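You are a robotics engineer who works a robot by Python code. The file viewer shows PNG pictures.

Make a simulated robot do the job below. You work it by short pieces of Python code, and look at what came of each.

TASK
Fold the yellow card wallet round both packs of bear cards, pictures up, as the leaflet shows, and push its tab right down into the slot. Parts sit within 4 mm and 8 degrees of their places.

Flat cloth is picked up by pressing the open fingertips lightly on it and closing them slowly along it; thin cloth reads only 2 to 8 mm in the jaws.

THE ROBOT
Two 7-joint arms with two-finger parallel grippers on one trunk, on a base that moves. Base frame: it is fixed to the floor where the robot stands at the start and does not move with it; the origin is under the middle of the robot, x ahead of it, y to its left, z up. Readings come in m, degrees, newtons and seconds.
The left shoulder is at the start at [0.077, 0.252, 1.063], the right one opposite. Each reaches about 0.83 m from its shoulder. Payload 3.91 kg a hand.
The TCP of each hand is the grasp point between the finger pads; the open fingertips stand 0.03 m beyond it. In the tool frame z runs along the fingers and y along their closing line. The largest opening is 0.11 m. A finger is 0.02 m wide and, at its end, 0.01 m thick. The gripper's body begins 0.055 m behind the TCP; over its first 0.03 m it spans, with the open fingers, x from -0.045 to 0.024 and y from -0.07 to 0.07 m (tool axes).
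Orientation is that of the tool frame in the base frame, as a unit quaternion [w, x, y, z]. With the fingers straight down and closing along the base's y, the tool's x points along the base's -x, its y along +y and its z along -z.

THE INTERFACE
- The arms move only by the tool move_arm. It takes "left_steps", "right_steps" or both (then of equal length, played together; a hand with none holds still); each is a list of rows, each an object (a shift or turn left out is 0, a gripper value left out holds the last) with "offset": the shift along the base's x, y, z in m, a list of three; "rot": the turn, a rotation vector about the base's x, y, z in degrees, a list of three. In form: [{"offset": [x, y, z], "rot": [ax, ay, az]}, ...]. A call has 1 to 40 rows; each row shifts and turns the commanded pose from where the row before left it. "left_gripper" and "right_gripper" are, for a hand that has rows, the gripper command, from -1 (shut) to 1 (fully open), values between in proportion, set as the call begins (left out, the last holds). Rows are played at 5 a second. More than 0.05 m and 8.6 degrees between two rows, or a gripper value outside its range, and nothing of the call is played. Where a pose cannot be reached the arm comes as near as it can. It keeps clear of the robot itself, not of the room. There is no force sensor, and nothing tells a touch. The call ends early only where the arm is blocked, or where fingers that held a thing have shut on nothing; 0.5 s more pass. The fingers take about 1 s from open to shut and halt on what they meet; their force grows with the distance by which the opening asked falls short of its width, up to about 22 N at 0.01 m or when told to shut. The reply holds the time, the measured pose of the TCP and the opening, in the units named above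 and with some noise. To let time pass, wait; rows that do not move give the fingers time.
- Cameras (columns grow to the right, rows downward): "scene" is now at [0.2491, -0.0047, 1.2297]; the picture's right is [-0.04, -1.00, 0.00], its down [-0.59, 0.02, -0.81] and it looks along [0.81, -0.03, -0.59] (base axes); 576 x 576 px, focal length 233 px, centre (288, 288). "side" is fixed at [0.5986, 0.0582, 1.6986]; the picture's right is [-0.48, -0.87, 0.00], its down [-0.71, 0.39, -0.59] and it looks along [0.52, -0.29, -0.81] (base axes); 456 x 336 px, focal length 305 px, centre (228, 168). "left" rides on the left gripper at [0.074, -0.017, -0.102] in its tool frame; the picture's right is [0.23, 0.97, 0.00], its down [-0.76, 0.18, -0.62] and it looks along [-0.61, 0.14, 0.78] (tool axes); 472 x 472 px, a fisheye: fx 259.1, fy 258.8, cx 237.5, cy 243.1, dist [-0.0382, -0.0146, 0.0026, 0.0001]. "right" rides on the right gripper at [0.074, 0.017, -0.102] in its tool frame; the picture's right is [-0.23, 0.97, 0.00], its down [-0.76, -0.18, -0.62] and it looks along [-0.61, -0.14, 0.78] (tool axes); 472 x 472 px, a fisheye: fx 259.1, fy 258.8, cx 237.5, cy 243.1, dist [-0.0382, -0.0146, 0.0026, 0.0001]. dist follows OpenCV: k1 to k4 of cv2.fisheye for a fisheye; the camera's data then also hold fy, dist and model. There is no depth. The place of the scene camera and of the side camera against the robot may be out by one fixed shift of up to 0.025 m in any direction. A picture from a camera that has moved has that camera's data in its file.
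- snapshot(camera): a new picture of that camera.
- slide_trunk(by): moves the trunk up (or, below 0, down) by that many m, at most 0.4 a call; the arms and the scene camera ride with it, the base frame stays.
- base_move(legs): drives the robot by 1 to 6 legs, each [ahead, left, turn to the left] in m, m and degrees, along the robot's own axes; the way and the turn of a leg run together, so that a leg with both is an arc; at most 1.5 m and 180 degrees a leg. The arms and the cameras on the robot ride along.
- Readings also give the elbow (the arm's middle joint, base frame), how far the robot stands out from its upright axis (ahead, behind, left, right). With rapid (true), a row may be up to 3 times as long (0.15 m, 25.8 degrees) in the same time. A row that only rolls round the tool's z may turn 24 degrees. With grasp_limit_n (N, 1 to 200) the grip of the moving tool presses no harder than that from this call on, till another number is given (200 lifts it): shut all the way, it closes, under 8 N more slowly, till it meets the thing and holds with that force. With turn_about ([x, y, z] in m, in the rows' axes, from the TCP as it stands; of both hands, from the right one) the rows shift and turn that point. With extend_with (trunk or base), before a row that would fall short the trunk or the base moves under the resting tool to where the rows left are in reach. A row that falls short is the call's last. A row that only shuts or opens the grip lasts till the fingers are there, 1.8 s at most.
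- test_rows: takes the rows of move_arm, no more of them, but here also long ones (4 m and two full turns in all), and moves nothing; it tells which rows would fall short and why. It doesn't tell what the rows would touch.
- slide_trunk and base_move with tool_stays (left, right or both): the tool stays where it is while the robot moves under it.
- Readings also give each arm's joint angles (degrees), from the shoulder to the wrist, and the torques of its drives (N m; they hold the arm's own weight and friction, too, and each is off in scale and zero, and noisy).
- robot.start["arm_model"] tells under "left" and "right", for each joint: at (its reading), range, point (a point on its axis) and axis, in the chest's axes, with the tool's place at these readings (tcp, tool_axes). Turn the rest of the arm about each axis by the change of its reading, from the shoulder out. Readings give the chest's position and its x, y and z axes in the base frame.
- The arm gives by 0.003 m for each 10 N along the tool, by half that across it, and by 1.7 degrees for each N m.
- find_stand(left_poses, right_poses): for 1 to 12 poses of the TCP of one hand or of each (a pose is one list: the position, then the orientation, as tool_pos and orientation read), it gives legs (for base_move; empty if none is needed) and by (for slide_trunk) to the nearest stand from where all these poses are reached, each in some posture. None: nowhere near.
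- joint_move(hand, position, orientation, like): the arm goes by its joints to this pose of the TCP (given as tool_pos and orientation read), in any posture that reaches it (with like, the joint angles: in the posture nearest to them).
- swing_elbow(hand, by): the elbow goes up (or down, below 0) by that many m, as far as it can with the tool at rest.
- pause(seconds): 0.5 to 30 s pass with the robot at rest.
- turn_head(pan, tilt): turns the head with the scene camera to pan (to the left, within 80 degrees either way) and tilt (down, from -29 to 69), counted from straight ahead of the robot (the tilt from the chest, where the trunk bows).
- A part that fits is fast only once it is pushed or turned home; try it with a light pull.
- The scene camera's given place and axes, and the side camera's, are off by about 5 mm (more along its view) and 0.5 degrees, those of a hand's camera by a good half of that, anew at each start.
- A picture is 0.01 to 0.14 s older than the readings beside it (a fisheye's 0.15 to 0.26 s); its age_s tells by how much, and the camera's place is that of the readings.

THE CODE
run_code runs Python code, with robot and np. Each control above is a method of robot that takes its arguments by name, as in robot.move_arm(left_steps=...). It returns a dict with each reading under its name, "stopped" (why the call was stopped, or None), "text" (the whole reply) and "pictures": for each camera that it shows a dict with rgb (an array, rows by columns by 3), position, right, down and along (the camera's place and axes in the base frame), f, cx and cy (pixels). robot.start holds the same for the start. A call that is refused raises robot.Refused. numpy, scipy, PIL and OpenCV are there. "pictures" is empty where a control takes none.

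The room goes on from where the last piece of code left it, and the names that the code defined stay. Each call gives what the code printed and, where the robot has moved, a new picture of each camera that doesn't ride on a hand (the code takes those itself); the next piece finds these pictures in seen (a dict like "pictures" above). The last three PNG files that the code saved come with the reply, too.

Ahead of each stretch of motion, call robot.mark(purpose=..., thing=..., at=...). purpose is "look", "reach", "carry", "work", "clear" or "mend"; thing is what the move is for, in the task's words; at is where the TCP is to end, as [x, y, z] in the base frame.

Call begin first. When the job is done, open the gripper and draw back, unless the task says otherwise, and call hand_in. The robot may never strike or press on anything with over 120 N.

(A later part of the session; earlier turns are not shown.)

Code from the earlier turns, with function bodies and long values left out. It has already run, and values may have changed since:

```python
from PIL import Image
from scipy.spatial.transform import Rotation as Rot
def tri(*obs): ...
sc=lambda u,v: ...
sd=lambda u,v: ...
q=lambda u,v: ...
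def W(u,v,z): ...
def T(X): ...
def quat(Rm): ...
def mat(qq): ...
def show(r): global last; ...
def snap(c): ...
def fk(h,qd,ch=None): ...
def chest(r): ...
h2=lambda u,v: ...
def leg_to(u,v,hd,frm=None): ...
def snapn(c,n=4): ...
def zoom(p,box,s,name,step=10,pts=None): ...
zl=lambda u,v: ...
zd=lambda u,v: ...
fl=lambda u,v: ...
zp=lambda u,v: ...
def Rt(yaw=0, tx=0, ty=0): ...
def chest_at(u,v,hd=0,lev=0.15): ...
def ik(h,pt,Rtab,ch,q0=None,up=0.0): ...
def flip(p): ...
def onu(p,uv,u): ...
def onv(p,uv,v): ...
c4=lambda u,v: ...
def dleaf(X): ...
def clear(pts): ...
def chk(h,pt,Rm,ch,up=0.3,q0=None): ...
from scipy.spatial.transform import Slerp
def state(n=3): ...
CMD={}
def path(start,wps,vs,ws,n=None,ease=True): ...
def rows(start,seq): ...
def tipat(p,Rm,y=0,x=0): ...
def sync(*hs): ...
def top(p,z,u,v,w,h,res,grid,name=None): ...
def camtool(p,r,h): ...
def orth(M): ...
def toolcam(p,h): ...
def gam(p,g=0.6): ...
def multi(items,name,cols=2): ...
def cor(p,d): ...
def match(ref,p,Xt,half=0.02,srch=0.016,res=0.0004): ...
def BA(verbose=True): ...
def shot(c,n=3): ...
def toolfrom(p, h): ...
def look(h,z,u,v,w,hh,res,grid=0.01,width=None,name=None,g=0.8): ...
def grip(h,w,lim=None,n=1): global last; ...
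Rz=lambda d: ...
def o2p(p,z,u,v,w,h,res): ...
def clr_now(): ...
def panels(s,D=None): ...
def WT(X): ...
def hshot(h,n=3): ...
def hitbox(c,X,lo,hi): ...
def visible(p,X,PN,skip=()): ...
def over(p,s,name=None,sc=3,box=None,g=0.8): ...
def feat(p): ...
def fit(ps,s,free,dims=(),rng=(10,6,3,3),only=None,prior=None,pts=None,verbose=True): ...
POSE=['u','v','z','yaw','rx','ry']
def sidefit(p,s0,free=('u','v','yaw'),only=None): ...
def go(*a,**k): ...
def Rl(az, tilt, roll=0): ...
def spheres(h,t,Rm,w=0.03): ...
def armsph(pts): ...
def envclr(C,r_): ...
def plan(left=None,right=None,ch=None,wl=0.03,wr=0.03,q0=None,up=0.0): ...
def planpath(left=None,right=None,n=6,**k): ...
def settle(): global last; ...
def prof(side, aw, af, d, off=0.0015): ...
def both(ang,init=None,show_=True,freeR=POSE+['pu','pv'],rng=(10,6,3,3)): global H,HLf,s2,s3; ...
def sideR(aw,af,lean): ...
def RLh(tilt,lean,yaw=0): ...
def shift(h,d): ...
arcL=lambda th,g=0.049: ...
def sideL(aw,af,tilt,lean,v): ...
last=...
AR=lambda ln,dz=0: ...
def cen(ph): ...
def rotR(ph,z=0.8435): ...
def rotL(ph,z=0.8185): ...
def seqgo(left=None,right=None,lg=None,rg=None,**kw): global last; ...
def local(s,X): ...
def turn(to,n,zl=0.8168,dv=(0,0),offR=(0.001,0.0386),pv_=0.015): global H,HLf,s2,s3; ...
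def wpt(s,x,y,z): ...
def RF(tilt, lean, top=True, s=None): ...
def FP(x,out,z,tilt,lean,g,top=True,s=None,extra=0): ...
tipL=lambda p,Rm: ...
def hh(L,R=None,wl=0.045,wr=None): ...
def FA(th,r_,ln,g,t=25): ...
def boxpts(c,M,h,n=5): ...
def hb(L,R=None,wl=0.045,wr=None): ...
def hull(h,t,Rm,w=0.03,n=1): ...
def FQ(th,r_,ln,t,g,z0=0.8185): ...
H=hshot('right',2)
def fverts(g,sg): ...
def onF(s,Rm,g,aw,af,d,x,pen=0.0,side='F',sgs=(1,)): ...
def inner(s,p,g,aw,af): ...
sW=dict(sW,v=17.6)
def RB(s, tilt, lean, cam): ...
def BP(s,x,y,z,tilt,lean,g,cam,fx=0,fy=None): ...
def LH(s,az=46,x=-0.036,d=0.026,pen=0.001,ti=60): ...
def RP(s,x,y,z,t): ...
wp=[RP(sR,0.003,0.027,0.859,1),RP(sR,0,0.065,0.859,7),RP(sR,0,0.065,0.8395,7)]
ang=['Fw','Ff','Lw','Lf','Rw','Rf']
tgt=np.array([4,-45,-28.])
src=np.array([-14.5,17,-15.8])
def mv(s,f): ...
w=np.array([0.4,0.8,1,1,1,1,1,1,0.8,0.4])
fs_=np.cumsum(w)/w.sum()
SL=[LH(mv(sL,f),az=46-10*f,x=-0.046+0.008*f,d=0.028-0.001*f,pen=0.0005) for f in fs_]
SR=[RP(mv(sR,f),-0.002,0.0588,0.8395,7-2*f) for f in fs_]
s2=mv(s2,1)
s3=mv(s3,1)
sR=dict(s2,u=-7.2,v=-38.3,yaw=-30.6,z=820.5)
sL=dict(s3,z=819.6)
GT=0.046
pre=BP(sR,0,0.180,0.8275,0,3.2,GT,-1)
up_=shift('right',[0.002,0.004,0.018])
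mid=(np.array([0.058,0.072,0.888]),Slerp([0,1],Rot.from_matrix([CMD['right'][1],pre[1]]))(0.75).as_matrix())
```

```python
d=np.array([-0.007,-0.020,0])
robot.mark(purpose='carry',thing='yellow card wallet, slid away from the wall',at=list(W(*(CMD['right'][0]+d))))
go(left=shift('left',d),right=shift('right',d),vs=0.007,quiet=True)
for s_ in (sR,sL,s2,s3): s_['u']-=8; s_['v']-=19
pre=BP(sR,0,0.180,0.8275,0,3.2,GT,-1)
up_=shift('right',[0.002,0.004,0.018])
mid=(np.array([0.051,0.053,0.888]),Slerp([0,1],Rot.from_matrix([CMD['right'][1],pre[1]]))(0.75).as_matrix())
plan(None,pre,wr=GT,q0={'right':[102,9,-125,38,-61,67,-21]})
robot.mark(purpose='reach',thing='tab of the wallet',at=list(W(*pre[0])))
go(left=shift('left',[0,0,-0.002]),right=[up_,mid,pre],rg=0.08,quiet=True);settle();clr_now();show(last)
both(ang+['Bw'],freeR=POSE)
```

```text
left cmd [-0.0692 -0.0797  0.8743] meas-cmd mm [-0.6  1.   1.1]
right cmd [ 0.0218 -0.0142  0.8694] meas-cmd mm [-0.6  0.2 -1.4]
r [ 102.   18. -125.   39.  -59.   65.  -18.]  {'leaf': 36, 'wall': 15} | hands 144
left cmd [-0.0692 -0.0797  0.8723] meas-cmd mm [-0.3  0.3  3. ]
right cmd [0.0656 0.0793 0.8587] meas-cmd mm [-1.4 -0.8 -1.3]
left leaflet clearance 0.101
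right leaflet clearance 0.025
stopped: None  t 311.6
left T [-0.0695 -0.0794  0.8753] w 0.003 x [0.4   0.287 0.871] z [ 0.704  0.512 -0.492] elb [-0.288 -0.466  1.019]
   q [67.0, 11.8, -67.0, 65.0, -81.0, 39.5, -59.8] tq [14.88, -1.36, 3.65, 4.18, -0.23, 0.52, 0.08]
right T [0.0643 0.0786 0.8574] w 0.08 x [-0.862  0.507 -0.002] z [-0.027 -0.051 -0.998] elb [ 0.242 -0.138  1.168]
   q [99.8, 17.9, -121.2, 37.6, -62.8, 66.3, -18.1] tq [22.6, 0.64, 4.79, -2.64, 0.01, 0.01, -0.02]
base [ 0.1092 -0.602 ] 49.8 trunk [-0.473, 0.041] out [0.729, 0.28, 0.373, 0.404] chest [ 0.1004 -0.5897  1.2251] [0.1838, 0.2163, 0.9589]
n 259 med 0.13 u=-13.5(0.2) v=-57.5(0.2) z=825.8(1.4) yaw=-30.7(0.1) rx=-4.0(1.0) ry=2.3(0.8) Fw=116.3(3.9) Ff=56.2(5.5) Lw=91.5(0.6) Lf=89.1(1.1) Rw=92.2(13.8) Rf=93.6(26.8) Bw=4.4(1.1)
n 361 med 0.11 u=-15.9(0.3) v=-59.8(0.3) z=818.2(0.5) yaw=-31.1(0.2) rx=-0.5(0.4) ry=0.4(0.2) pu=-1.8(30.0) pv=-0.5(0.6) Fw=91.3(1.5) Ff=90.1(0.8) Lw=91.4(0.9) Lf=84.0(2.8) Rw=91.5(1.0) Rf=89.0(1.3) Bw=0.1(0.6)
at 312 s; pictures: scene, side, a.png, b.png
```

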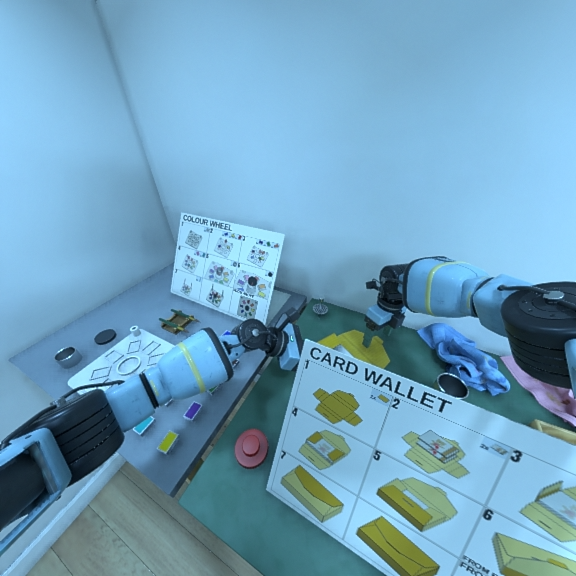

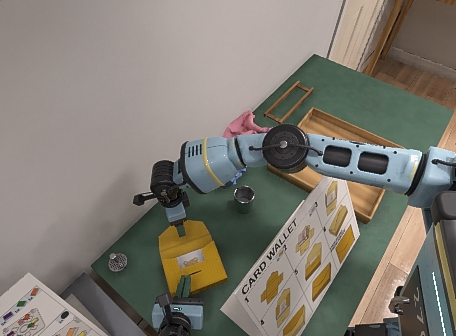

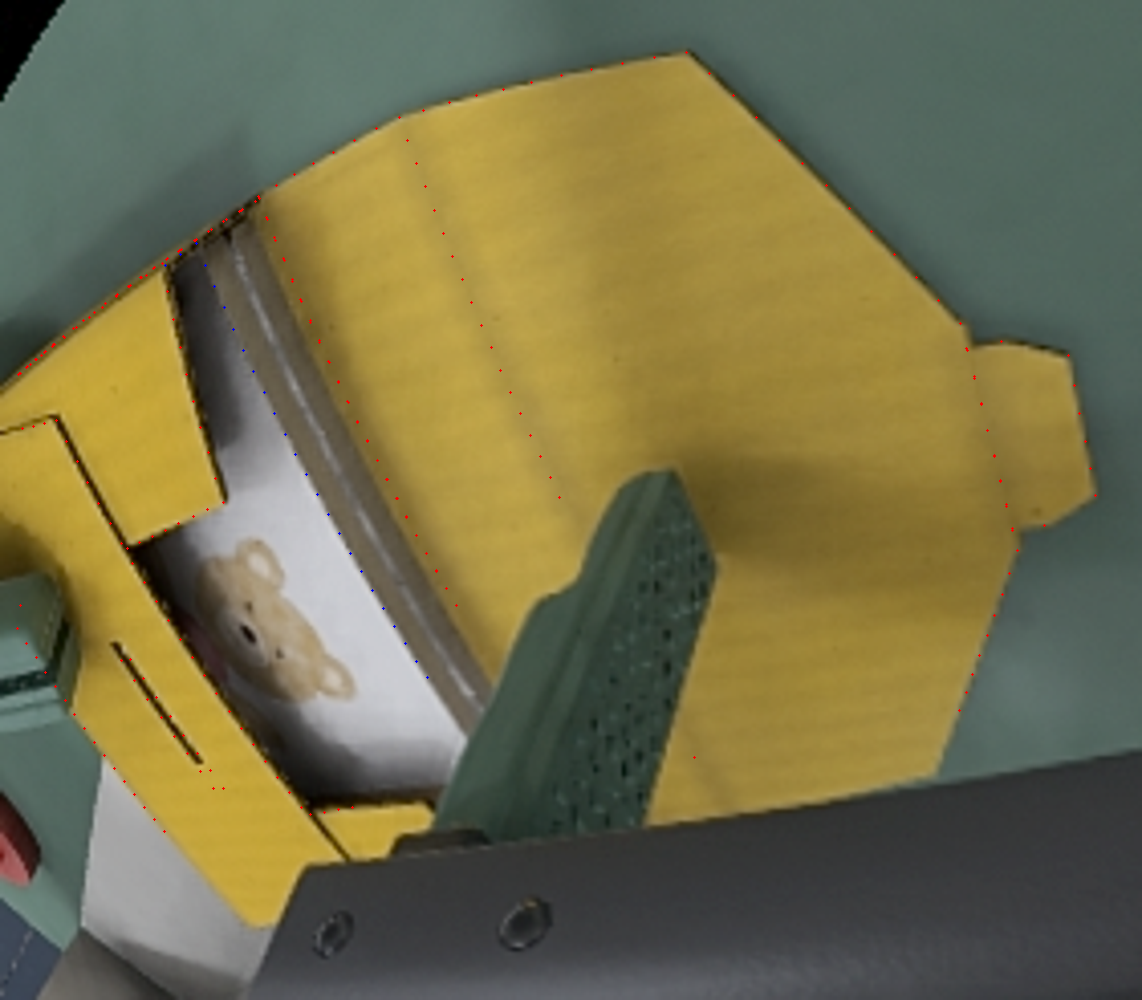

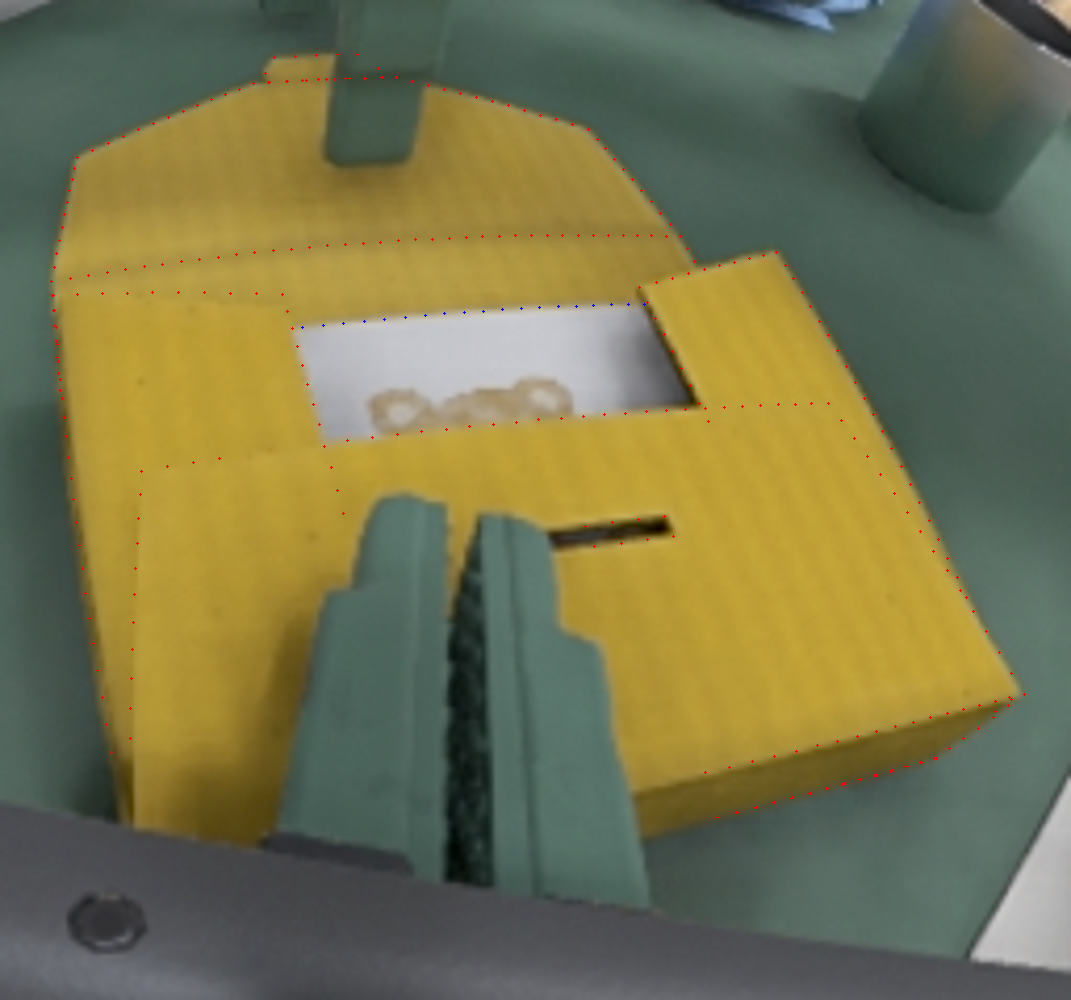

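```python
base_ang=dict(Fw=91,Ff=90,Lw=91,Lf=88,Rw=91.5,Rf=88.5,Bw=0,Bl=0,Bt=0)
s2=fit([H],dict(sR,rx=0,ry=0,**base_ang),POSE,prior={'z':10,'ry':0.3,'rx':0.3},only=['Bw','Bl','Bt'])
tipT=panels(s2)['Bt'][3:5].mean(0);print(tipT,local(sR,tipT))
sR=dict(s2,rx=0,ry=0,z=tipT[2]*1000);print(local(sR,tipT))
zt=tipT[2]
def BQ(y,z,t,ln,g,fx=0): return BP(sR,0,y,z,t,ln,g,-1,fx)
p0=BQ(0.1775,zt-0.0012,0,3.2,GT);p1=BQ(0.1742,zt-0.0016,0,3.2,GT)
robot.mark(purpose='reach',thing='tab of the wallet',at=list(W(*p1[0])))
go(right=[p0,p1],rg=GT,vs=0.003,quiet=True);show(last)
A0=hshot('right',2);B0=hshot('left',2);multi([(A0,(170,130,330,290),5,None),(B0,(180,40,300,160),800/120,None)],'b.png')
```

```text
n 82 med 0.07 u=-13.6(0.3) v=-57.7(0.2) z=820.6(0.6) yaw=-30.7(0.2) rx=0.0(0.1) ry=-0.0(0.1)
[0.0759 0.0928 0.8207] [  2.  175.6   0.2]
[ -0.  175.1   0. ]
right cmd [0.0646 0.0737 0.8503] meas-cmd mm [1.2 1.8 1.8]
stopped: None  t 312.8
left T [-0.0693 -0.0795  0.8754] w 0.003 x [0.397 0.287 0.872] z [ 0.704  0.514 -0.49 ] elb [-0.286 -0.467  1.021]
   q [67.0, 11.8, -67.0, 64.9, -81.0, 39.5, -59.9] tq [14.4, -2.05, 3.19, 4.4, -0.14, 0.53, 0.06]
right T [0.0658 0.0756 0.8521] w 0.0465 x [-0.861  0.508 -0.001] z [-0.025 -0.044 -0.999] elb [ 0.244 -0.137  1.168]
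   q [99.5, 18.1, -121.5, 38.7, -63.4, 65.1, -17.1] tq [19.04, -1.03, 4.18, -0.87, 0.57, 0.0, 0.03]
base [ 0.1092 -0.602 ] 49.8 trunk [-0.473, 0.041] out [0.725, 0.28, 0.373, 0.406] chest [ 0.1007 -0.59    1.2253] [0.1834, 0.2157, 0.9591]
at 313 s; pictures: scene, side, b.png
```

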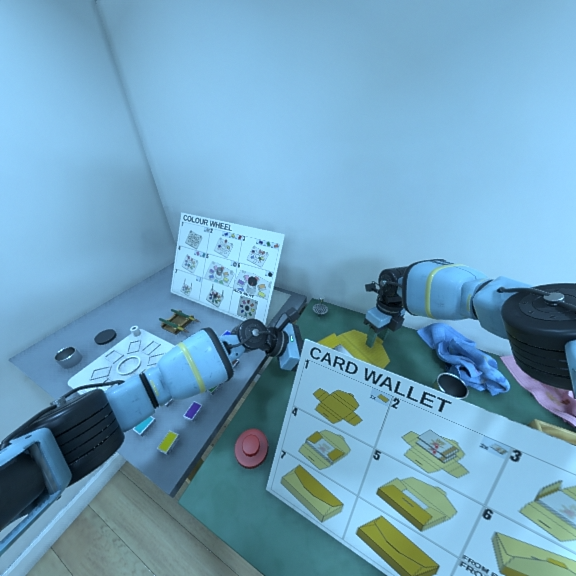

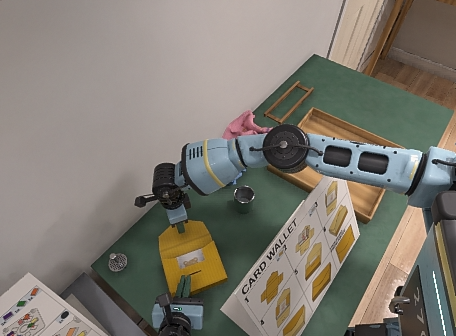

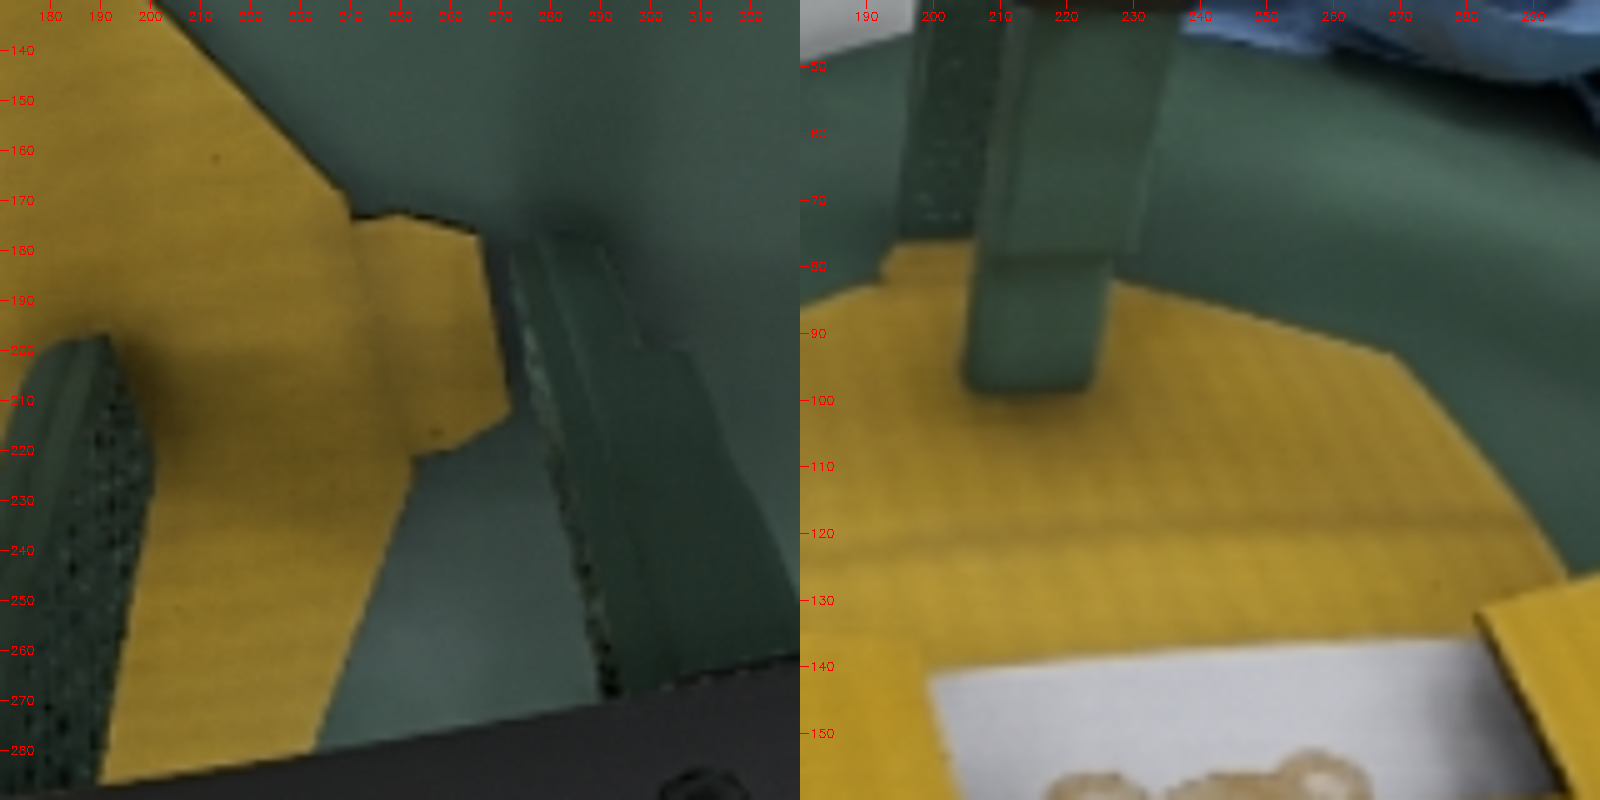

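```python
p1=BQ(0.1708,zt-0.0011,0,3.3,GT)
robot.mark(purpose='work',thing='tab of the wallet, folded over',at=list(W(*BQ(0.152,zt+0.003,20,-4,0.04)[0])))
go(right=p1,vs=0.002,quiet=True)
grip('right',0,2);g=last['right_gripper_width'];y0=0.1708-(GT-g)/2-0.001;print(g,y0,last['clock'],last['right_joint torques'],(T(last['right_tool_pos'])-CMD['right'][0])*1000)
A0=hshot('right',1)
wp=[BQ(y0,zt+0.003,0,3.3,g),BQ(y0-0.0005,zt+0.0068,10,3.6,g),BQ(y0-0.001,zt+0.0098,20,3.6,g)]
go(right=wp,vs=0.0025,ws=5,quiet=True);print(last['clock'],last['right_gripper_width'],last['right_joint torques'],last['left_joint torques'])
A1=hshot('right',1);B1=hshot('left',1);multi([(A0,(170,130,330,290),4,None),(A1,(170,130,330,290),4,None),(B1,(170,30,290,150),640/120,None)],'b.png')
```

```text
right cmd [0.0629 0.0709 0.8508] meas-cmd mm [2.  2.8 1.9]
right width 0.047 None
0.047 0.1703 319.0 [18.85, -2.23, 5.05, -0.2, 0.98, 0.31, 0.01] [1.878  2.527  1.8731]
right cmd [0.0707 0.064  0.8601] meas-cmd mm [-0.  -0.4  0.7]
322.1 0.0385 [18.66, -2.12, 8.13, 0.92, 0.67, -0.32, -0.13] [15.21, -1.61, 3.24, 4.58, -0.16, 0.37, 0.08]
at 324 s; pictures: scene, side, b.png
```

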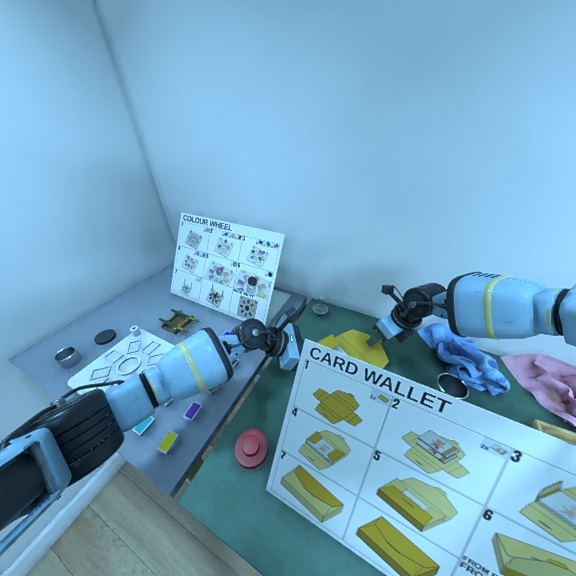

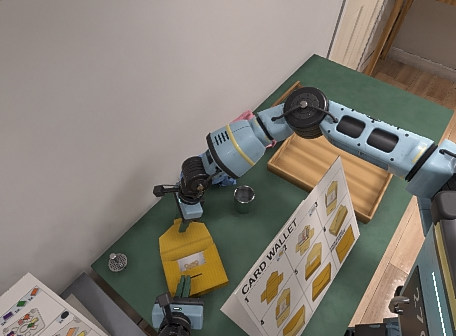

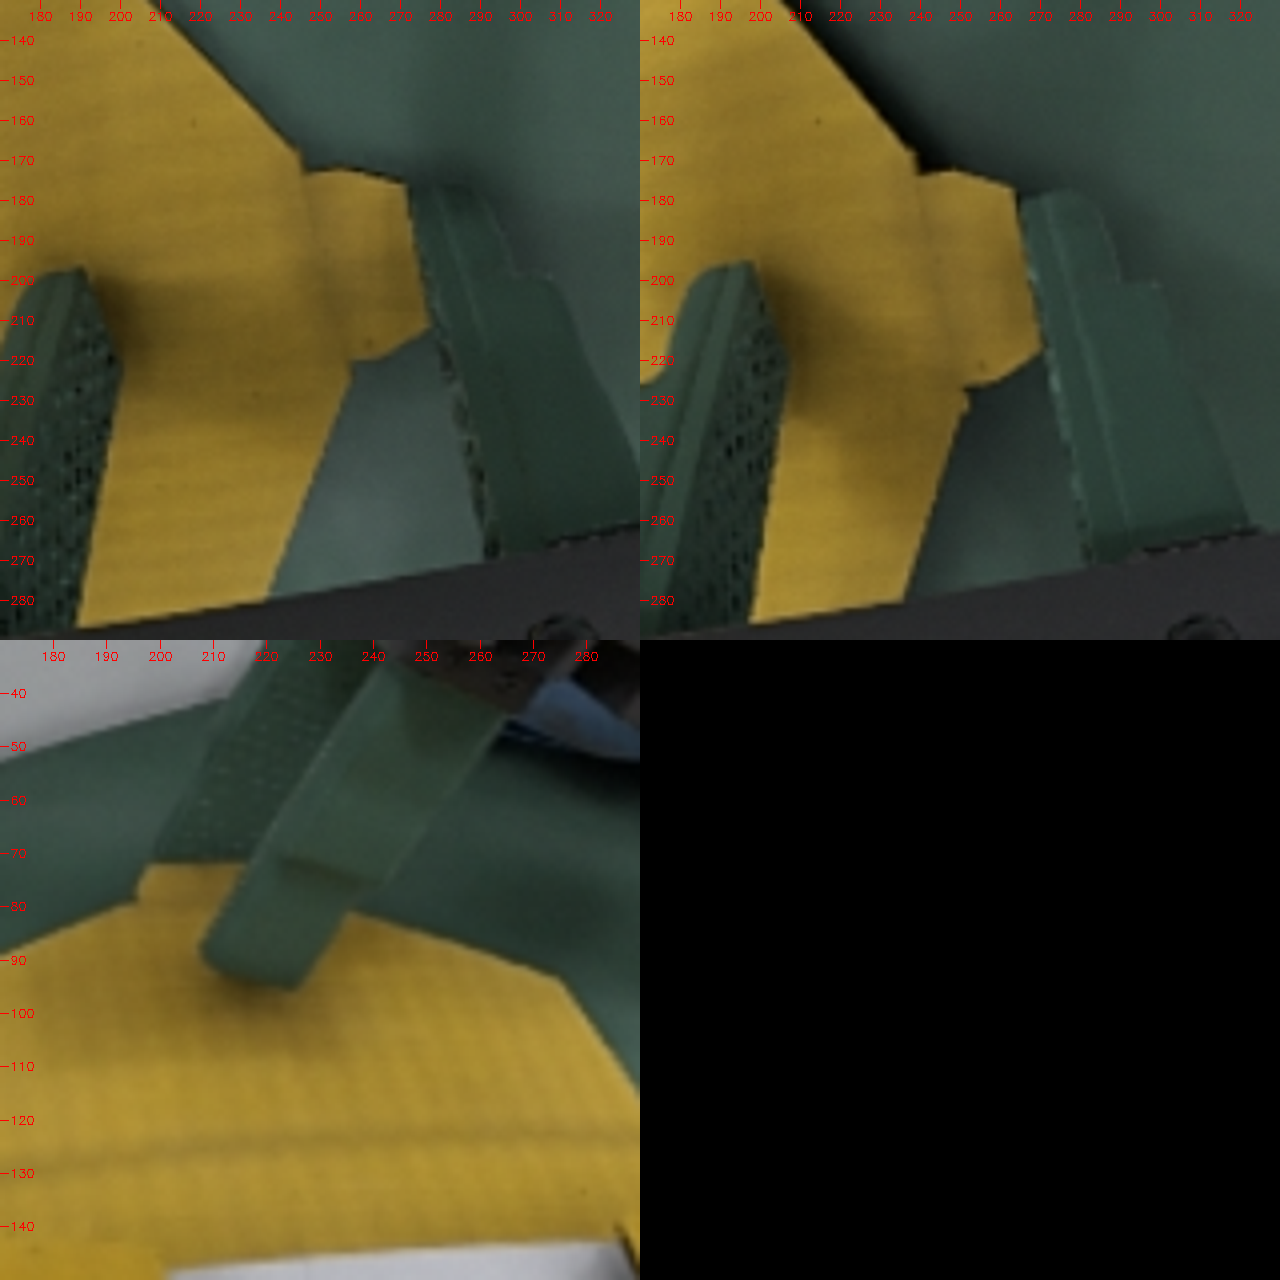

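```python
grip('right',0.0355,20)
H=hshot('right',2);HLf=hshot('left',2)
s3=fit([HLf],dict(s3,u=s3['u']-3,v=s3['v']-5,yaw=s3['yaw']-1,Bw=2,Bl=2,Bt=5),POSE+['Fw','Ff','Bw','Bl','Bt'],prior={'z':10,'ry':1,'rx':1},rng=(10,6,3,3))
s2=fit([H],dict(s3,u=s3['u']+1.5,v=s3['v']+1,z=820),POSE+['Bw','Bl','Bt'],prior={'z':2,'ry':0.3,'rx':0.3},rng=(10,6,3,3))
over(H,s2,'a.png');over(HLf,s3,'b.png');show(last)
for s_ in (s2,s3): P=panels(s_);print(local(s_,P['Bt'][0]),local(s_,P['Bt'][3]))
g=last['right_gripper_width']
for sg in (1,-1): print([local(s2,CMD['right'][0]+CMD['right'][1]@[x,sg*g/2,0.03]) for x in (-0.0095,0.0095)])
```

```text
right width 0.0356 None
n 342 med 0.11 u=-21.2(0.1) v=-67.9(0.1) z=818.3(0.2) yaw=-31.6(0.1) rx=-0.5(0.2) ry=0.3(0.2) Fw=91.1(1.2) Ff=90.1(0.6) Bw=2.3(1.2) Bl=4.1(1.7) Bt=1.1(3.5)
n 283 med 0.18 u=-19.8(0.2) v=-66.7(0.2) z=819.7(0.2) yaw=-31.2(0.1) rx=0.4(0.2) ry=-0.9(0.3) Bw=5.3(2.3) Bl=-1.6(3.9) Bt=4.2(18.5)
stopped: None  t 326.5
left T [-0.0695 -0.0794  0.8753] w 0.003 x [0.398 0.284 0.872] z [ 0.707  0.511 -0.489] elb [-0.29  -0.469  1.02 ]
   q [67.0, 11.9, -67.0, 65.0, -81.0, 39.5, -59.8] tq [15.11, -1.23, 3.37, 4.35, -0.26, 0.49, 0.1]
right T [0.0702 0.0655 0.8604] w 0.0356 x [-0.797  0.497  0.344] z [-0.327  0.124 -0.937] elb [ 0.34  -0.127  1.191]
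   q [104.1, 35.0, -121.7, 68.4, -71.8, 38.8, -6.0] tq [19.42, -1.14, 7.45, -0.14, 0.39, -0.26, -0.06]
base [ 0.1092 -0.602 ] 49.8 trunk [-0.473, 0.041] out [0.675, 0.28, 0.373, 0.5] chest [ 0.1005 -0.5896  1.2251] [0.1839, 0.2163, 0.9588]
[ 15.9 160.8  10.2] [-12.1 174.5  12. ]
[ 16.  160.8   7.7] [-12.  174.6   9.3]
[array([  8.2, 174.4,   7.9]), array([ -9.7, 174.6,  14.4])]
[array([  8.5, 138.8,  10.1]), array([ -9.4, 139.1,  16.6])]
at 327 s; pictures: scene, side, a.png, b.png
```

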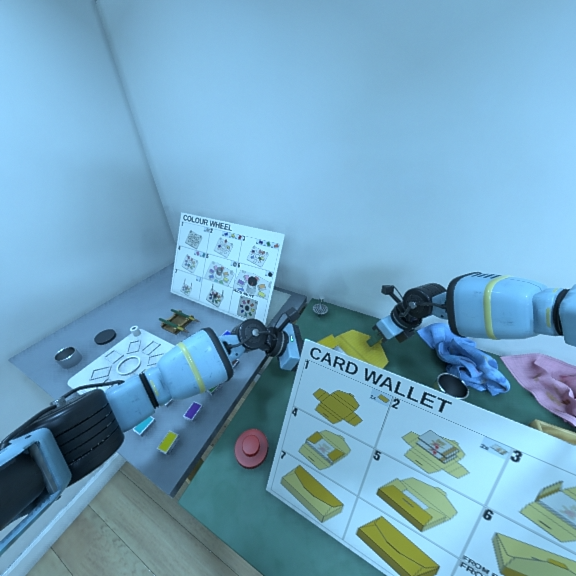

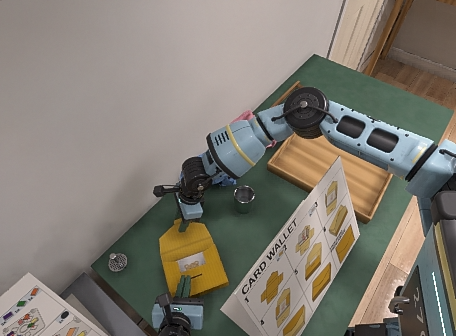

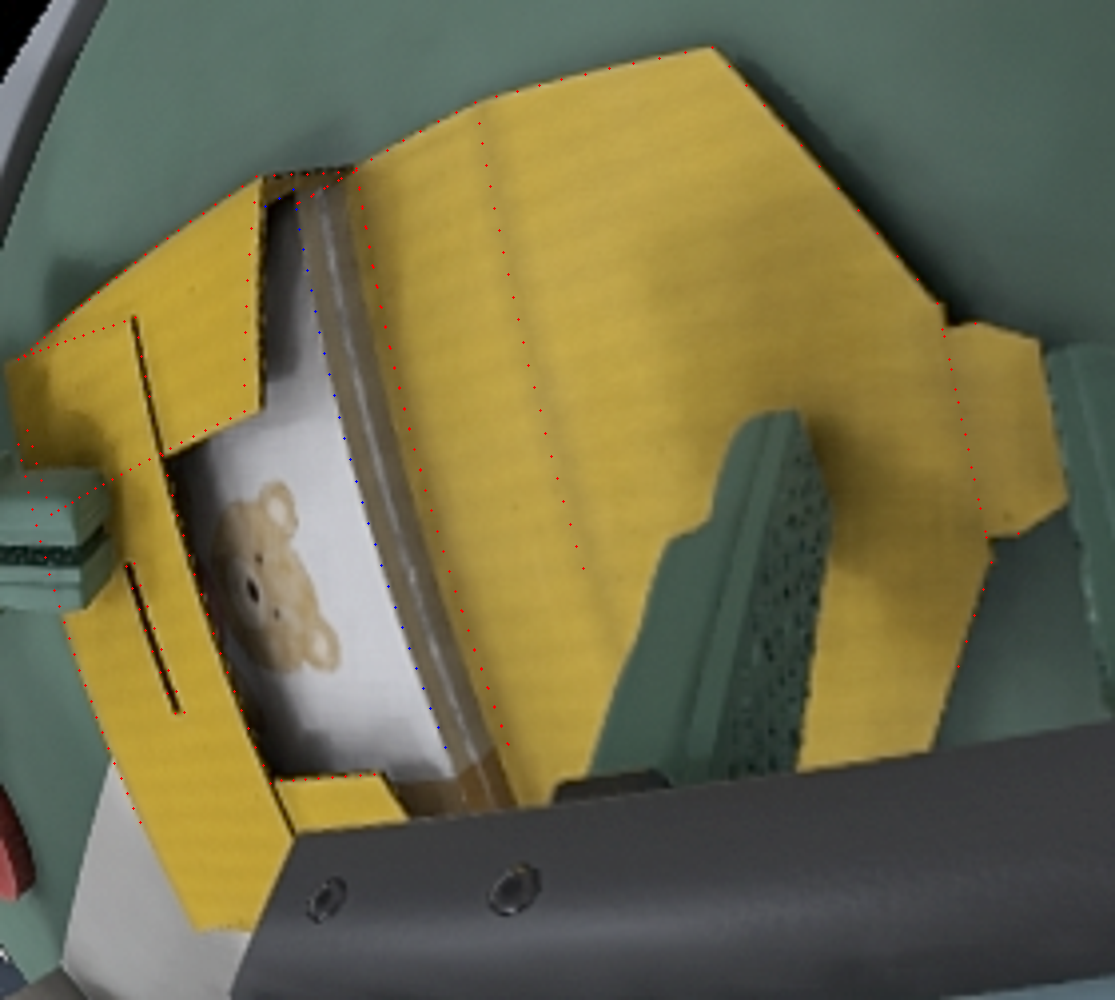

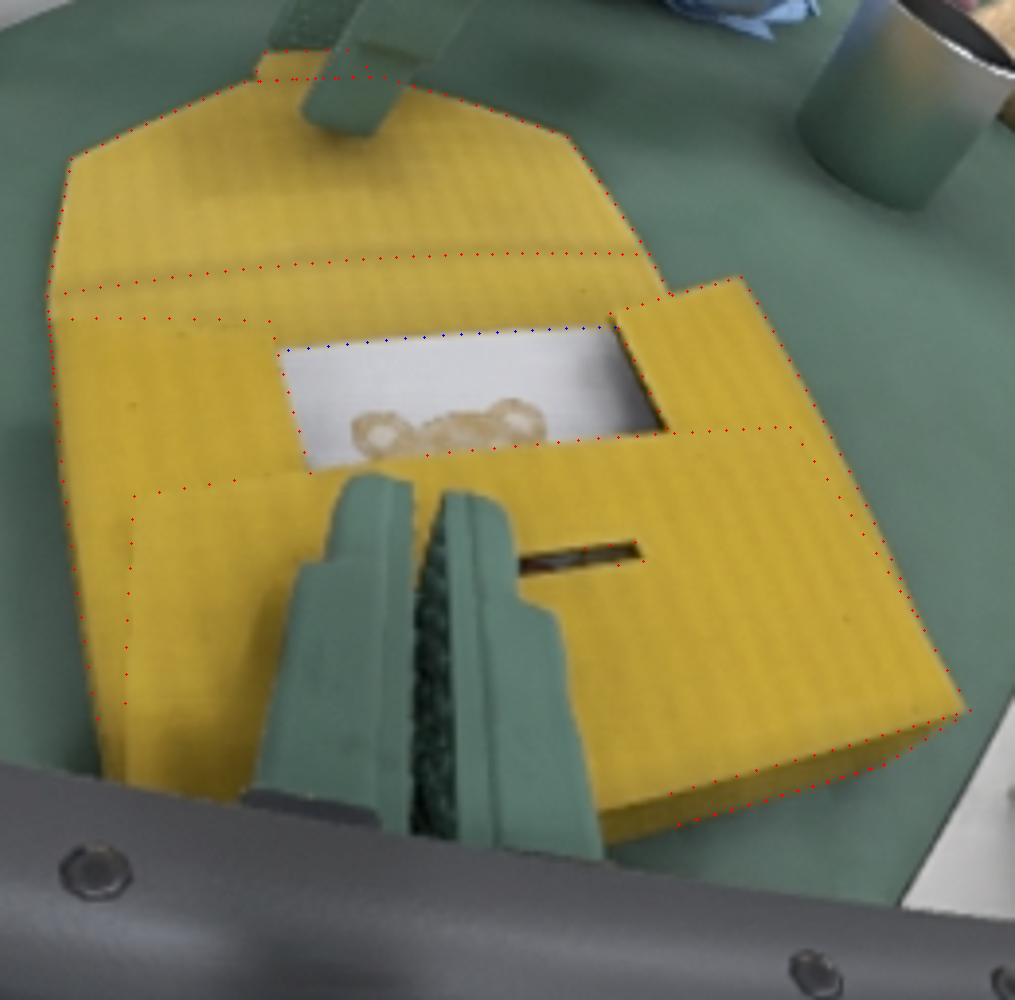

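```python
sR=dict(s2,rx=0,ry=0);ZT=0.8210
def TB(y,ho,hi,g,t=20,x=0.0082):
    ln=np.degrees(np.arcsin((hi-ho)/(g+(0.006 if hi<ho else 0))))
    return BP(sR,x,y,ZT+ho,t,ln,g,-1,0.0095)
print(TB(0.1744,0.0066,0.0088,g),CMD['right'])
wp=[TB(0.1732,0.0066,0.0062,g),TB(0.1710,0.0066,0.0034,g),TB(0.1668,0.0068,0.0005,g)]
go(left=shift('left',[0,0,-0.0025]),right=wp,vs=0.002,ws=3,quiet=True);show(last)
A1=hshot('right',2);B1=hshot('left',2);multi([(A1,(170,130,330,290),5,None),(B1,(170,30,290,150),800/120,None)],'b.png')
```

```text
(array([0.0706, 0.064 , 0.8601]), array([[-0.7925,  0.5175, -0.3226],
       [ 0.5053,  0.8534,  0.1277],
       [ 0.3414, -0.0618, -0.9379]])) (array([0.0707, 0.064 , 0.8601]), array([[-0.7966,  0.5103, -0.3241],
       [ 0.4989,  0.8577,  0.1242],
       [ 0.3413, -0.0628, -0.9378]]))
left cmd [-0.0692 -0.0797  0.8698] meas-cmd mm [1.2 1.  3.8]
right cmd [0.0633 0.0519 0.8562] meas-cmd mm [-1.1  0.   0. ]
stopped: None  t 329.0
left T [-0.068  -0.0787  0.8736] w 0.0031 x [0.397 0.282 0.873] z [ 0.708  0.512 -0.487] elb [-0.289 -0.469  1.016]
   q [66.9, 11.9, -67.0, 65.2, -81.0, 39.3, -59.9] tq [14.01, -1.11, 2.96, 4.06, -0.31, 0.72, 0.08]
right T [0.0621 0.0519 0.8562] w 0.0346 x [-0.83   0.442  0.34 ] z [-0.22   0.301 -0.928] elb [ 0.336 -0.127  1.202]
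   q [106.2, 33.8, -124.2, 78.2, -100.8, 39.1, 21.1] tq [16.65, -1.23, 6.42, -0.34, 0.16, -0.2, -0.12]
base [ 0.1092 -0.602 ] 49.8 trunk [-0.473, 0.041] out [0.651, 0.28, 0.373, 0.497] chest [ 0.1004 -0.5894  1.2246] [0.1848, 0.2174, 0.9584]
at 329 s; pictures: scene, side, b.png
```

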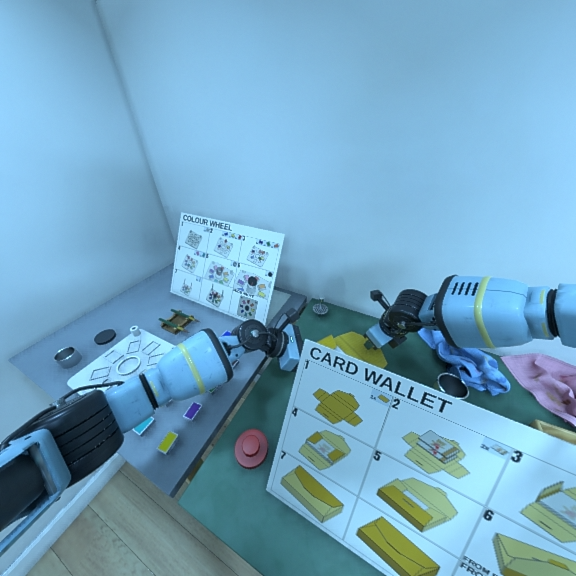

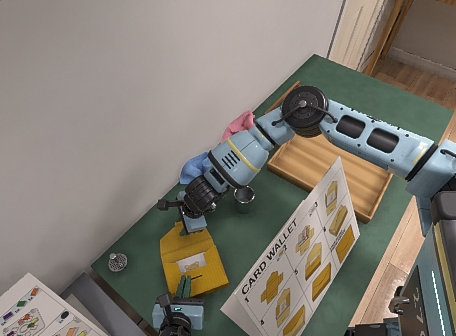

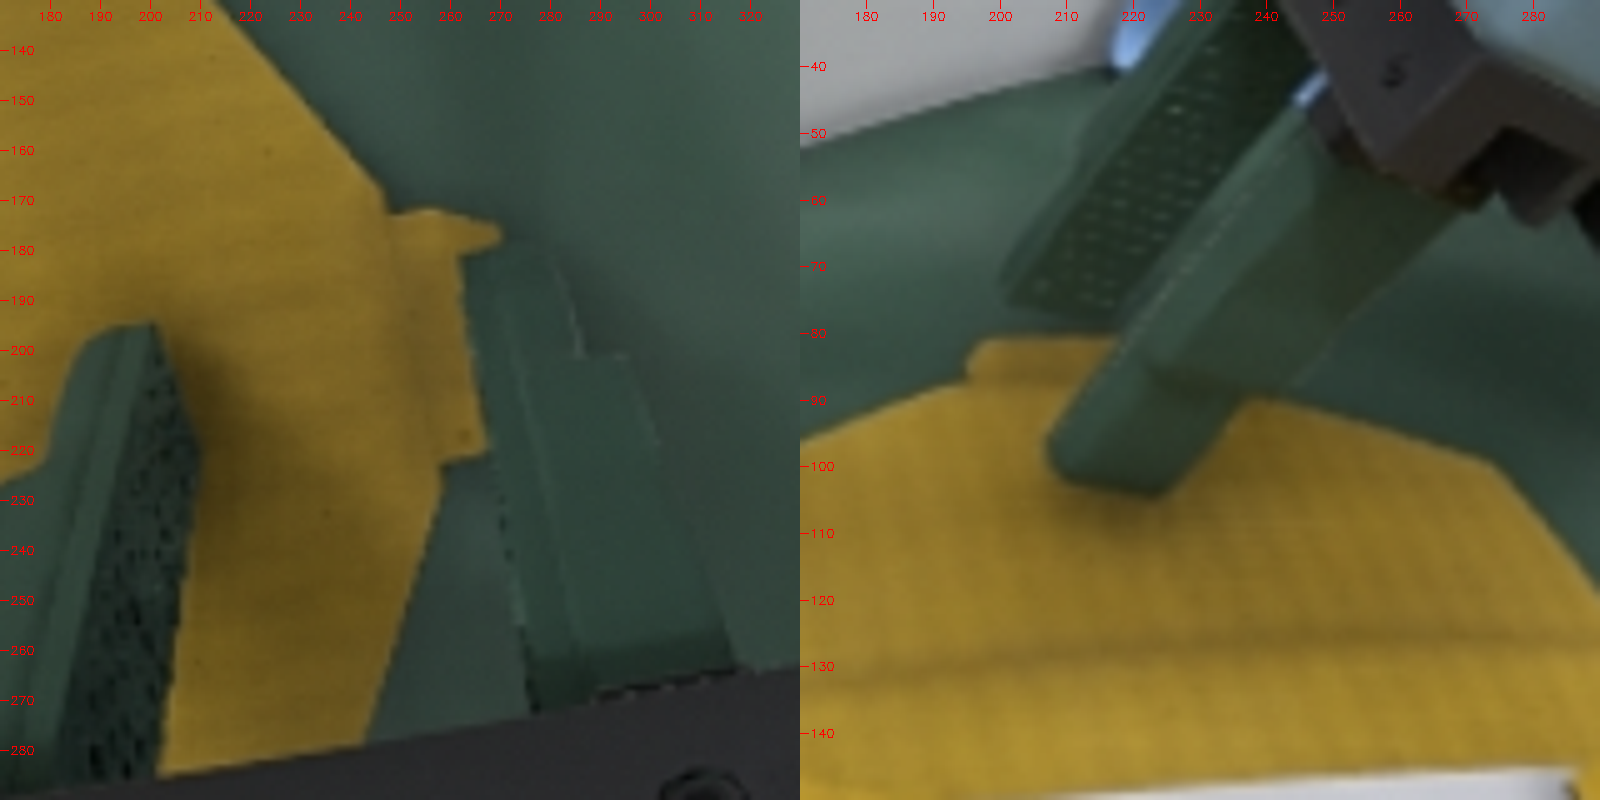

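```python
H=A1;HLf=B1
s3=fit([HLf],dict(s3,Bw=0,Bl=0,Bt=0),POSE+['Fw','Ff','Bw','Bl','Bt'],prior={'z':10,'ry':1,'rx':1},rng=(10,6,3,3))
s2=fit([H],dict(s2,rx=0,ry=0,**base_ang),POSE+['Bt'],prior={'z':10,'ry':0.3,'rx':0.3},only=['Bw','Bl','Bt'],rng=(10,6,3,3))
sR=dict(s2,rx=0,ry=0);print(wpt(sR,0.0765,-0.0575,0))
def BA_(th,r_,ln,t,g): a=np.radians(th); return BP(sR,0,0.056+r_*np.cos(a),0.8207+r_*np.sin(a),t,ln,g,-1)
for th,r_,ln,t in ((0,0.121,3.2,0),(14,0.114,7,20),(26,0.112,11,20),(40,0.109,15,18),(55,0.104,18,15)):
    p=BA_(th,r_,ln,t,GT);print(round(hull('right',*p,GT)[:,1].max(),3),hb(CMD['left'],p,0.003,GT),end=' ');plan(None,p,wr=GT,q0={'right':[102,18,-122,45,-63,60,-15]})
for t,ln in ((0,-30),(0,-35),(8,-32)):
    a=np.radians(-ln);p=BP(sR,0,0.161-0.006*np.sin(a),0.8215+0.006*np.cos(a),t,ln,0,-1)
    Hh=np.array([local(sR,x) for x in hull('right',*p,0.001,3)[8:16]]);print(Hh[np.argsort(Hh[:,2])[:4]].tolist(),hb(CMD['left'],p,0.003,0.001),end=' ');plan(None,p,wr=0.001)
```

```text
n 313 med 0.08 u=-23.0(0.1) v=-69.4(0.1) z=817.1(0.2) yaw=-31.9(0.1) rx=-0.4(0.2) ry=0.5(0.2) Fw=91.7(1.2) Ff=91.5(0.6) Bw=-0.6(1.1) Bl=0.7(1.6) Bt=0.5(3.1)
n 67 med 0.08 u=-20.4(0.4) v=-67.7(0.3) z=819.1(0.7) yaw=-31.4(0.2) rx=0.0(0.1) ry=-0.0(0.1) Bt=2.5(26.0)
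[ 0.0149 -0.1567  0.    ]
0.151 113 r [ 101.   20. -123.   44.  -64.   63.  -13.]  {'leaf': 36, 'wall': 28, 'table': 38} | hands 131
0.124 116 r [ 108.   36. -125.   72.  -66.   39.   -6.]  {} | hands 151
0.125 109 r [ 107.   38. -117.   73.  -67.   45.   -6.]  {} | hands 155
0.123 102 r [ 107.   39. -113.   73.  -65.   51.   -6.]  {} | hands 144
0.113 93 r [ 108.   37. -112.   74.  -62.   55.   -4.]  {} | hands 128
[[43.0, 64.4, 51.7], [-21.0, 64.4, 51.7], [43.0, 39.4, 95.0], [-21.0, 39.4, 95.0]] 63 r [ 105.   16. -130.   66. -105.   65.   29.]  {'table': 34} | hands 53
[[43.0, 60.5, 43.1], [-21.0, 60.5, 43.1], [43.0, 31.8, 84.1], [-21.0, 31.8, 84.1]] 52 r [ 104.   15. -130.   66. -110.   67.   34.]  {'table': 31} | hands 38
[[54.4, 66.4, 42.5], [-9.0, 61.6, 50.1], [61.4, 40.1, 84.5], [-2.0, 35.4, 92.1]] 64 r [ 106.   21. -129.   75. -117.   61.   38.]  {'table': 32} | hands 66
at 329 s; pictures: none, as the robot has not moved
```

```python
zt=0.8207
pre=BQ(0.1795,0.8255,0,3.2,GT)
robot.mark(purpose='mend',thing='tab of the wallet',at=list(W(*BQ(0.171,zt-0.001,0,3.3,GT)[0])))
go(left=shift('left',[0,0,-0.002]),right=[BQ(0.175,0.830,10,-2,GT),pre],rg=GT,vs=0.008,quiet=True)
H=hshot('right',3);s2=fit([H],dict(s2,Bt=0),POSE,prior={'z':10,'ry':0.3,'rx':0.3},only=['Bw','Bl','Bt']);sR=dict(s2,rx=0,ry=0)
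go(right=[BQ(0.1765,zt-0.0008,0,3.3,GT),BQ(0.1713,zt-0.0008,0,3.3,GT)],vs=0.003,quiet=True);show(last);clr_now()
A0=hshot('right',2);B0=hshot('left',2);multi([(A0,(170,130,330,290),5,None),(B0,(180,40,300,160),800/120,None)],'b.png')
```

```text
left cmd [-0.0692 -0.0797  0.8678] meas-cmd mm [ 0.5 -0.1  5.2]
right cmd [0.0621 0.0672 0.8567] meas-cmd mm [-0.2 -0.3 -1. ]
n 83 med 0.09 u=-21.1(0.3) v=-68.7(0.2) z=819.8(0.6) yaw=-31.6(0.2) rx=0.0(0.1) ry=-0.0(0.2)
right cmd [0.0576 0.0591 0.8512] meas-cmd mm [1.2 2.7 0.4]
stopped: None  t 331.9
left T [-0.0686 -0.0797  0.8728] w 0.0031 x [0.395 0.283 0.874] z [ 0.706  0.515 -0.486] elb [-0.289 -0.468  1.015]
   q [66.7, 11.7, -66.7, 64.8, -80.7, 39.3, -60.5] tq [12.78, -0.18, 1.71, 2.71, -0.7, 1.07, 0.1]
right T [0.0587 0.0618 0.8516] w 0.0464 x [-0.852  0.524  0.   ] z [-0.028 -0.045 -0.999] elb [ 0.259 -0.134  1.161]
   q [99.0, 21.2, -115.0, 46.2, -72.0, 65.6, -9.9] tq [20.03, -2.5, 6.25, -0.04, 0.82, 0.07, 0.02]
base [ 0.1092 -0.602 ] 49.8 trunk [-0.473, 0.041] out [0.715, 0.28, 0.372, 0.423] chest [ 0.1005 -0.5894  1.2246] [0.185, 0.2173, 0.9584]
left leaflet clearance 0.102
right leaflet clearance 0.026
at 332 s; pictures: scene, side, b.png
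```

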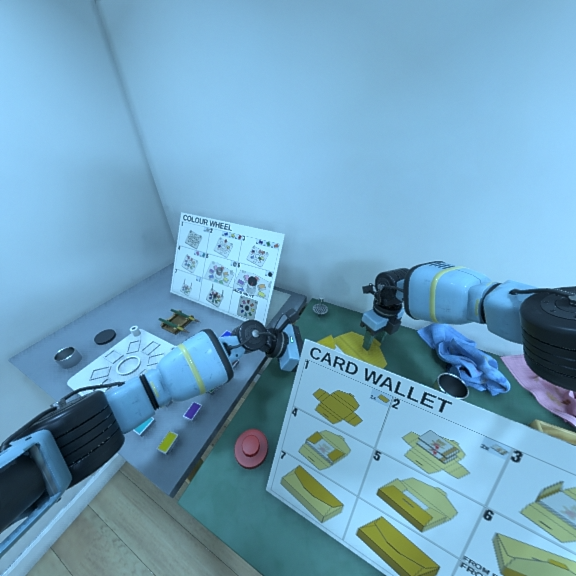

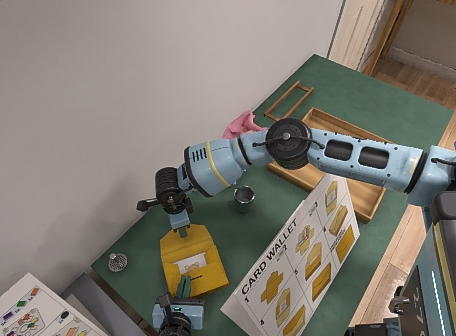

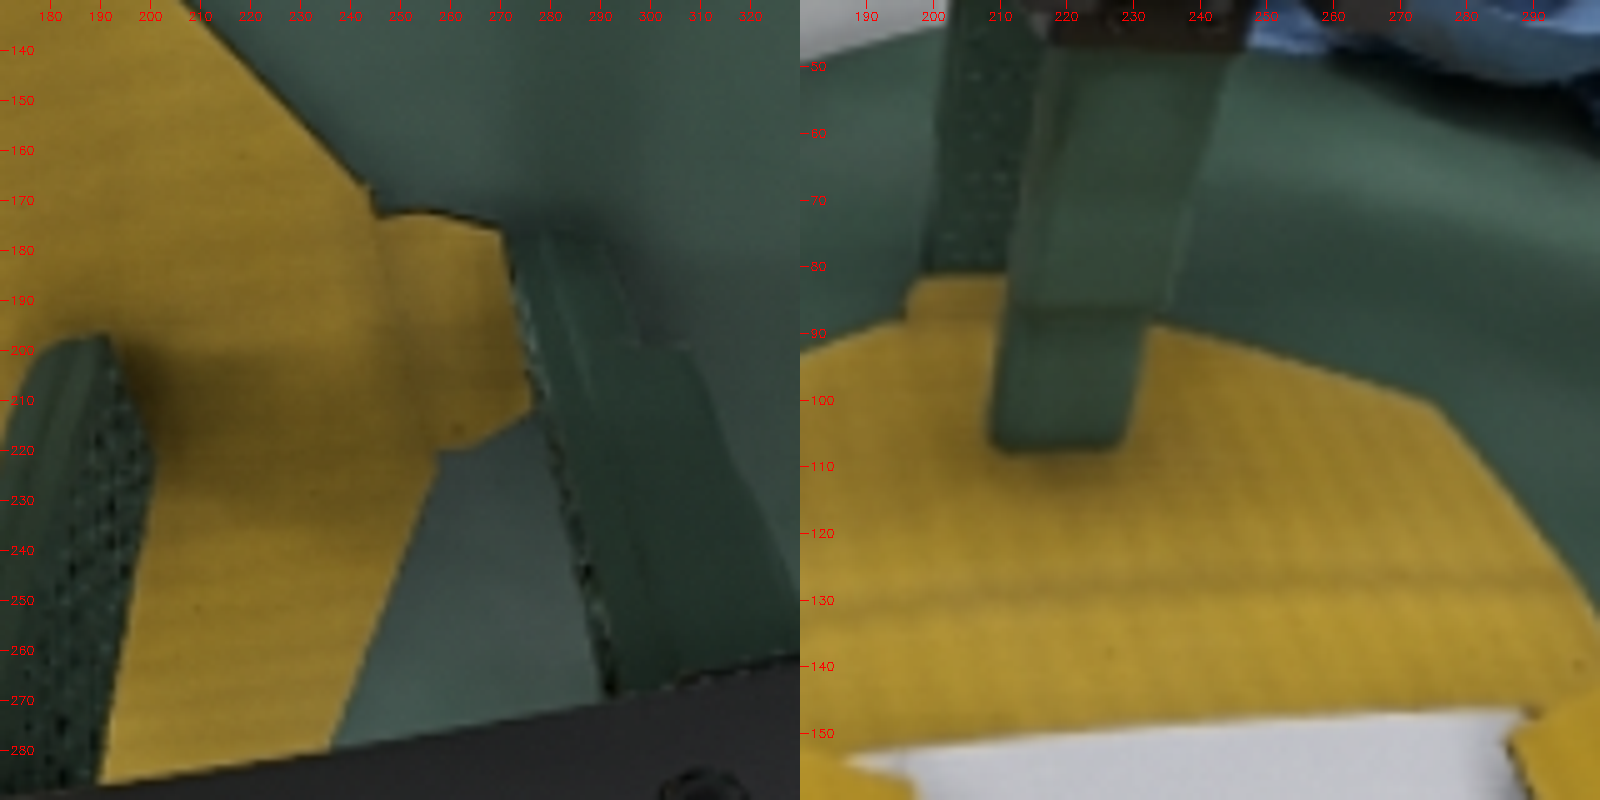

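```python
robot.mark(purpose='work',thing='back wall and lid, lifted by the tab',at=list(W(*BA_(55,0.102,18,15,GT)[0])))
seqgo(right=[BQ(0.1704,zt-0.0011,0,3.3,GT)])
grip('right',0,1.8);g=last['right_gripper_width'];y0=0.1704-(GT-g)/2;print(g,y0)
wp=[BQ(y0,zt+0.003,0,3.3,g),BQ(y0+0.0005,zt+0.0068,11,3.6,g),BQ(y0+0.0008,zt+0.0098,22,3.8,g)]
go(right=wp,vs=0.0025,ws=5,quiet=True);g2=last['right_gripper_width'];print(last['clock'],g2,last['right_joint torques'])
if g2>0.034:
    r0=y0+0.0008-(g-g2)/2-0.056+0.0003;print(r0)
    wp=[BA_(th,r0-dr,ln,t,g2) for th,dr,ln,t in ((14,0.0012,8,22),(26,0.0035,13,22),(40,0.007,17,22),(55,0.013,19,20))]
    go(right=wp,vs=0.025,quiet=True);print(last['clock'],last['right_gripper_width'])
grip('right',max(0.014,last['right_gripper_width']-0.005),20)
H=hshot('right',2);HLf=hshot('left',2)
Image.fromarray(np.hstack([H['rgb'],HLf['rgb']])).resize((1888,944),Image.BICUBIC).save('a.png');show(last)
```

```text
right meas-cmd [1.4 3.2 0.6] [19.24, -3.41, 6.04, 1.01, 1.16, 0.03, 0.0] 0.0465
right width 0.0465 None
0.0465 0.17065
right cmd [0.0671 0.0532 0.8598] meas-cmd mm [-0.5 -0.8 -0.9]
340.8 0.0271 [19.59, 0.7, 7.72, -0.01, -0.03, -0.48, 0.0]
right width 0.0213 None
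stopped: None  t 341.5
left T [-0.0702 -0.0789  0.8726] w 0.0031 x [0.395 0.285 0.873] z [ 0.706  0.513 -0.487] elb [-0.289 -0.468  1.015]
   q [66.7, 11.8, -66.8, 64.9, -80.7, 39.4, -60.4] tq [13.2, -0.99, 2.01, 3.33, -0.58, 0.79, 0.08]
right T [0.0663 0.0521 0.8586] w 0.0213 x [-0.776  0.506  0.376] z [-0.355  0.142 -0.924] elb [ 0.357 -0.129  1.178]
   q [100.8, 38.3, -114.5, 73.2, -82.2, 39.5, 1.3] tq [19.65, 0.75, 7.85, -0.55, 0.04, -0.39, -0.04]
base [ 0.1092 -0.602 ] 49.8 trunk [-0.473, 0.041] out [0.662, 0.28, 0.373, 0.514] chest [ 0.1002 -0.5898  1.2246] [0.1846, 0.2174, 0.9585]
at 342 s; pictures: scene, side, a.png
```

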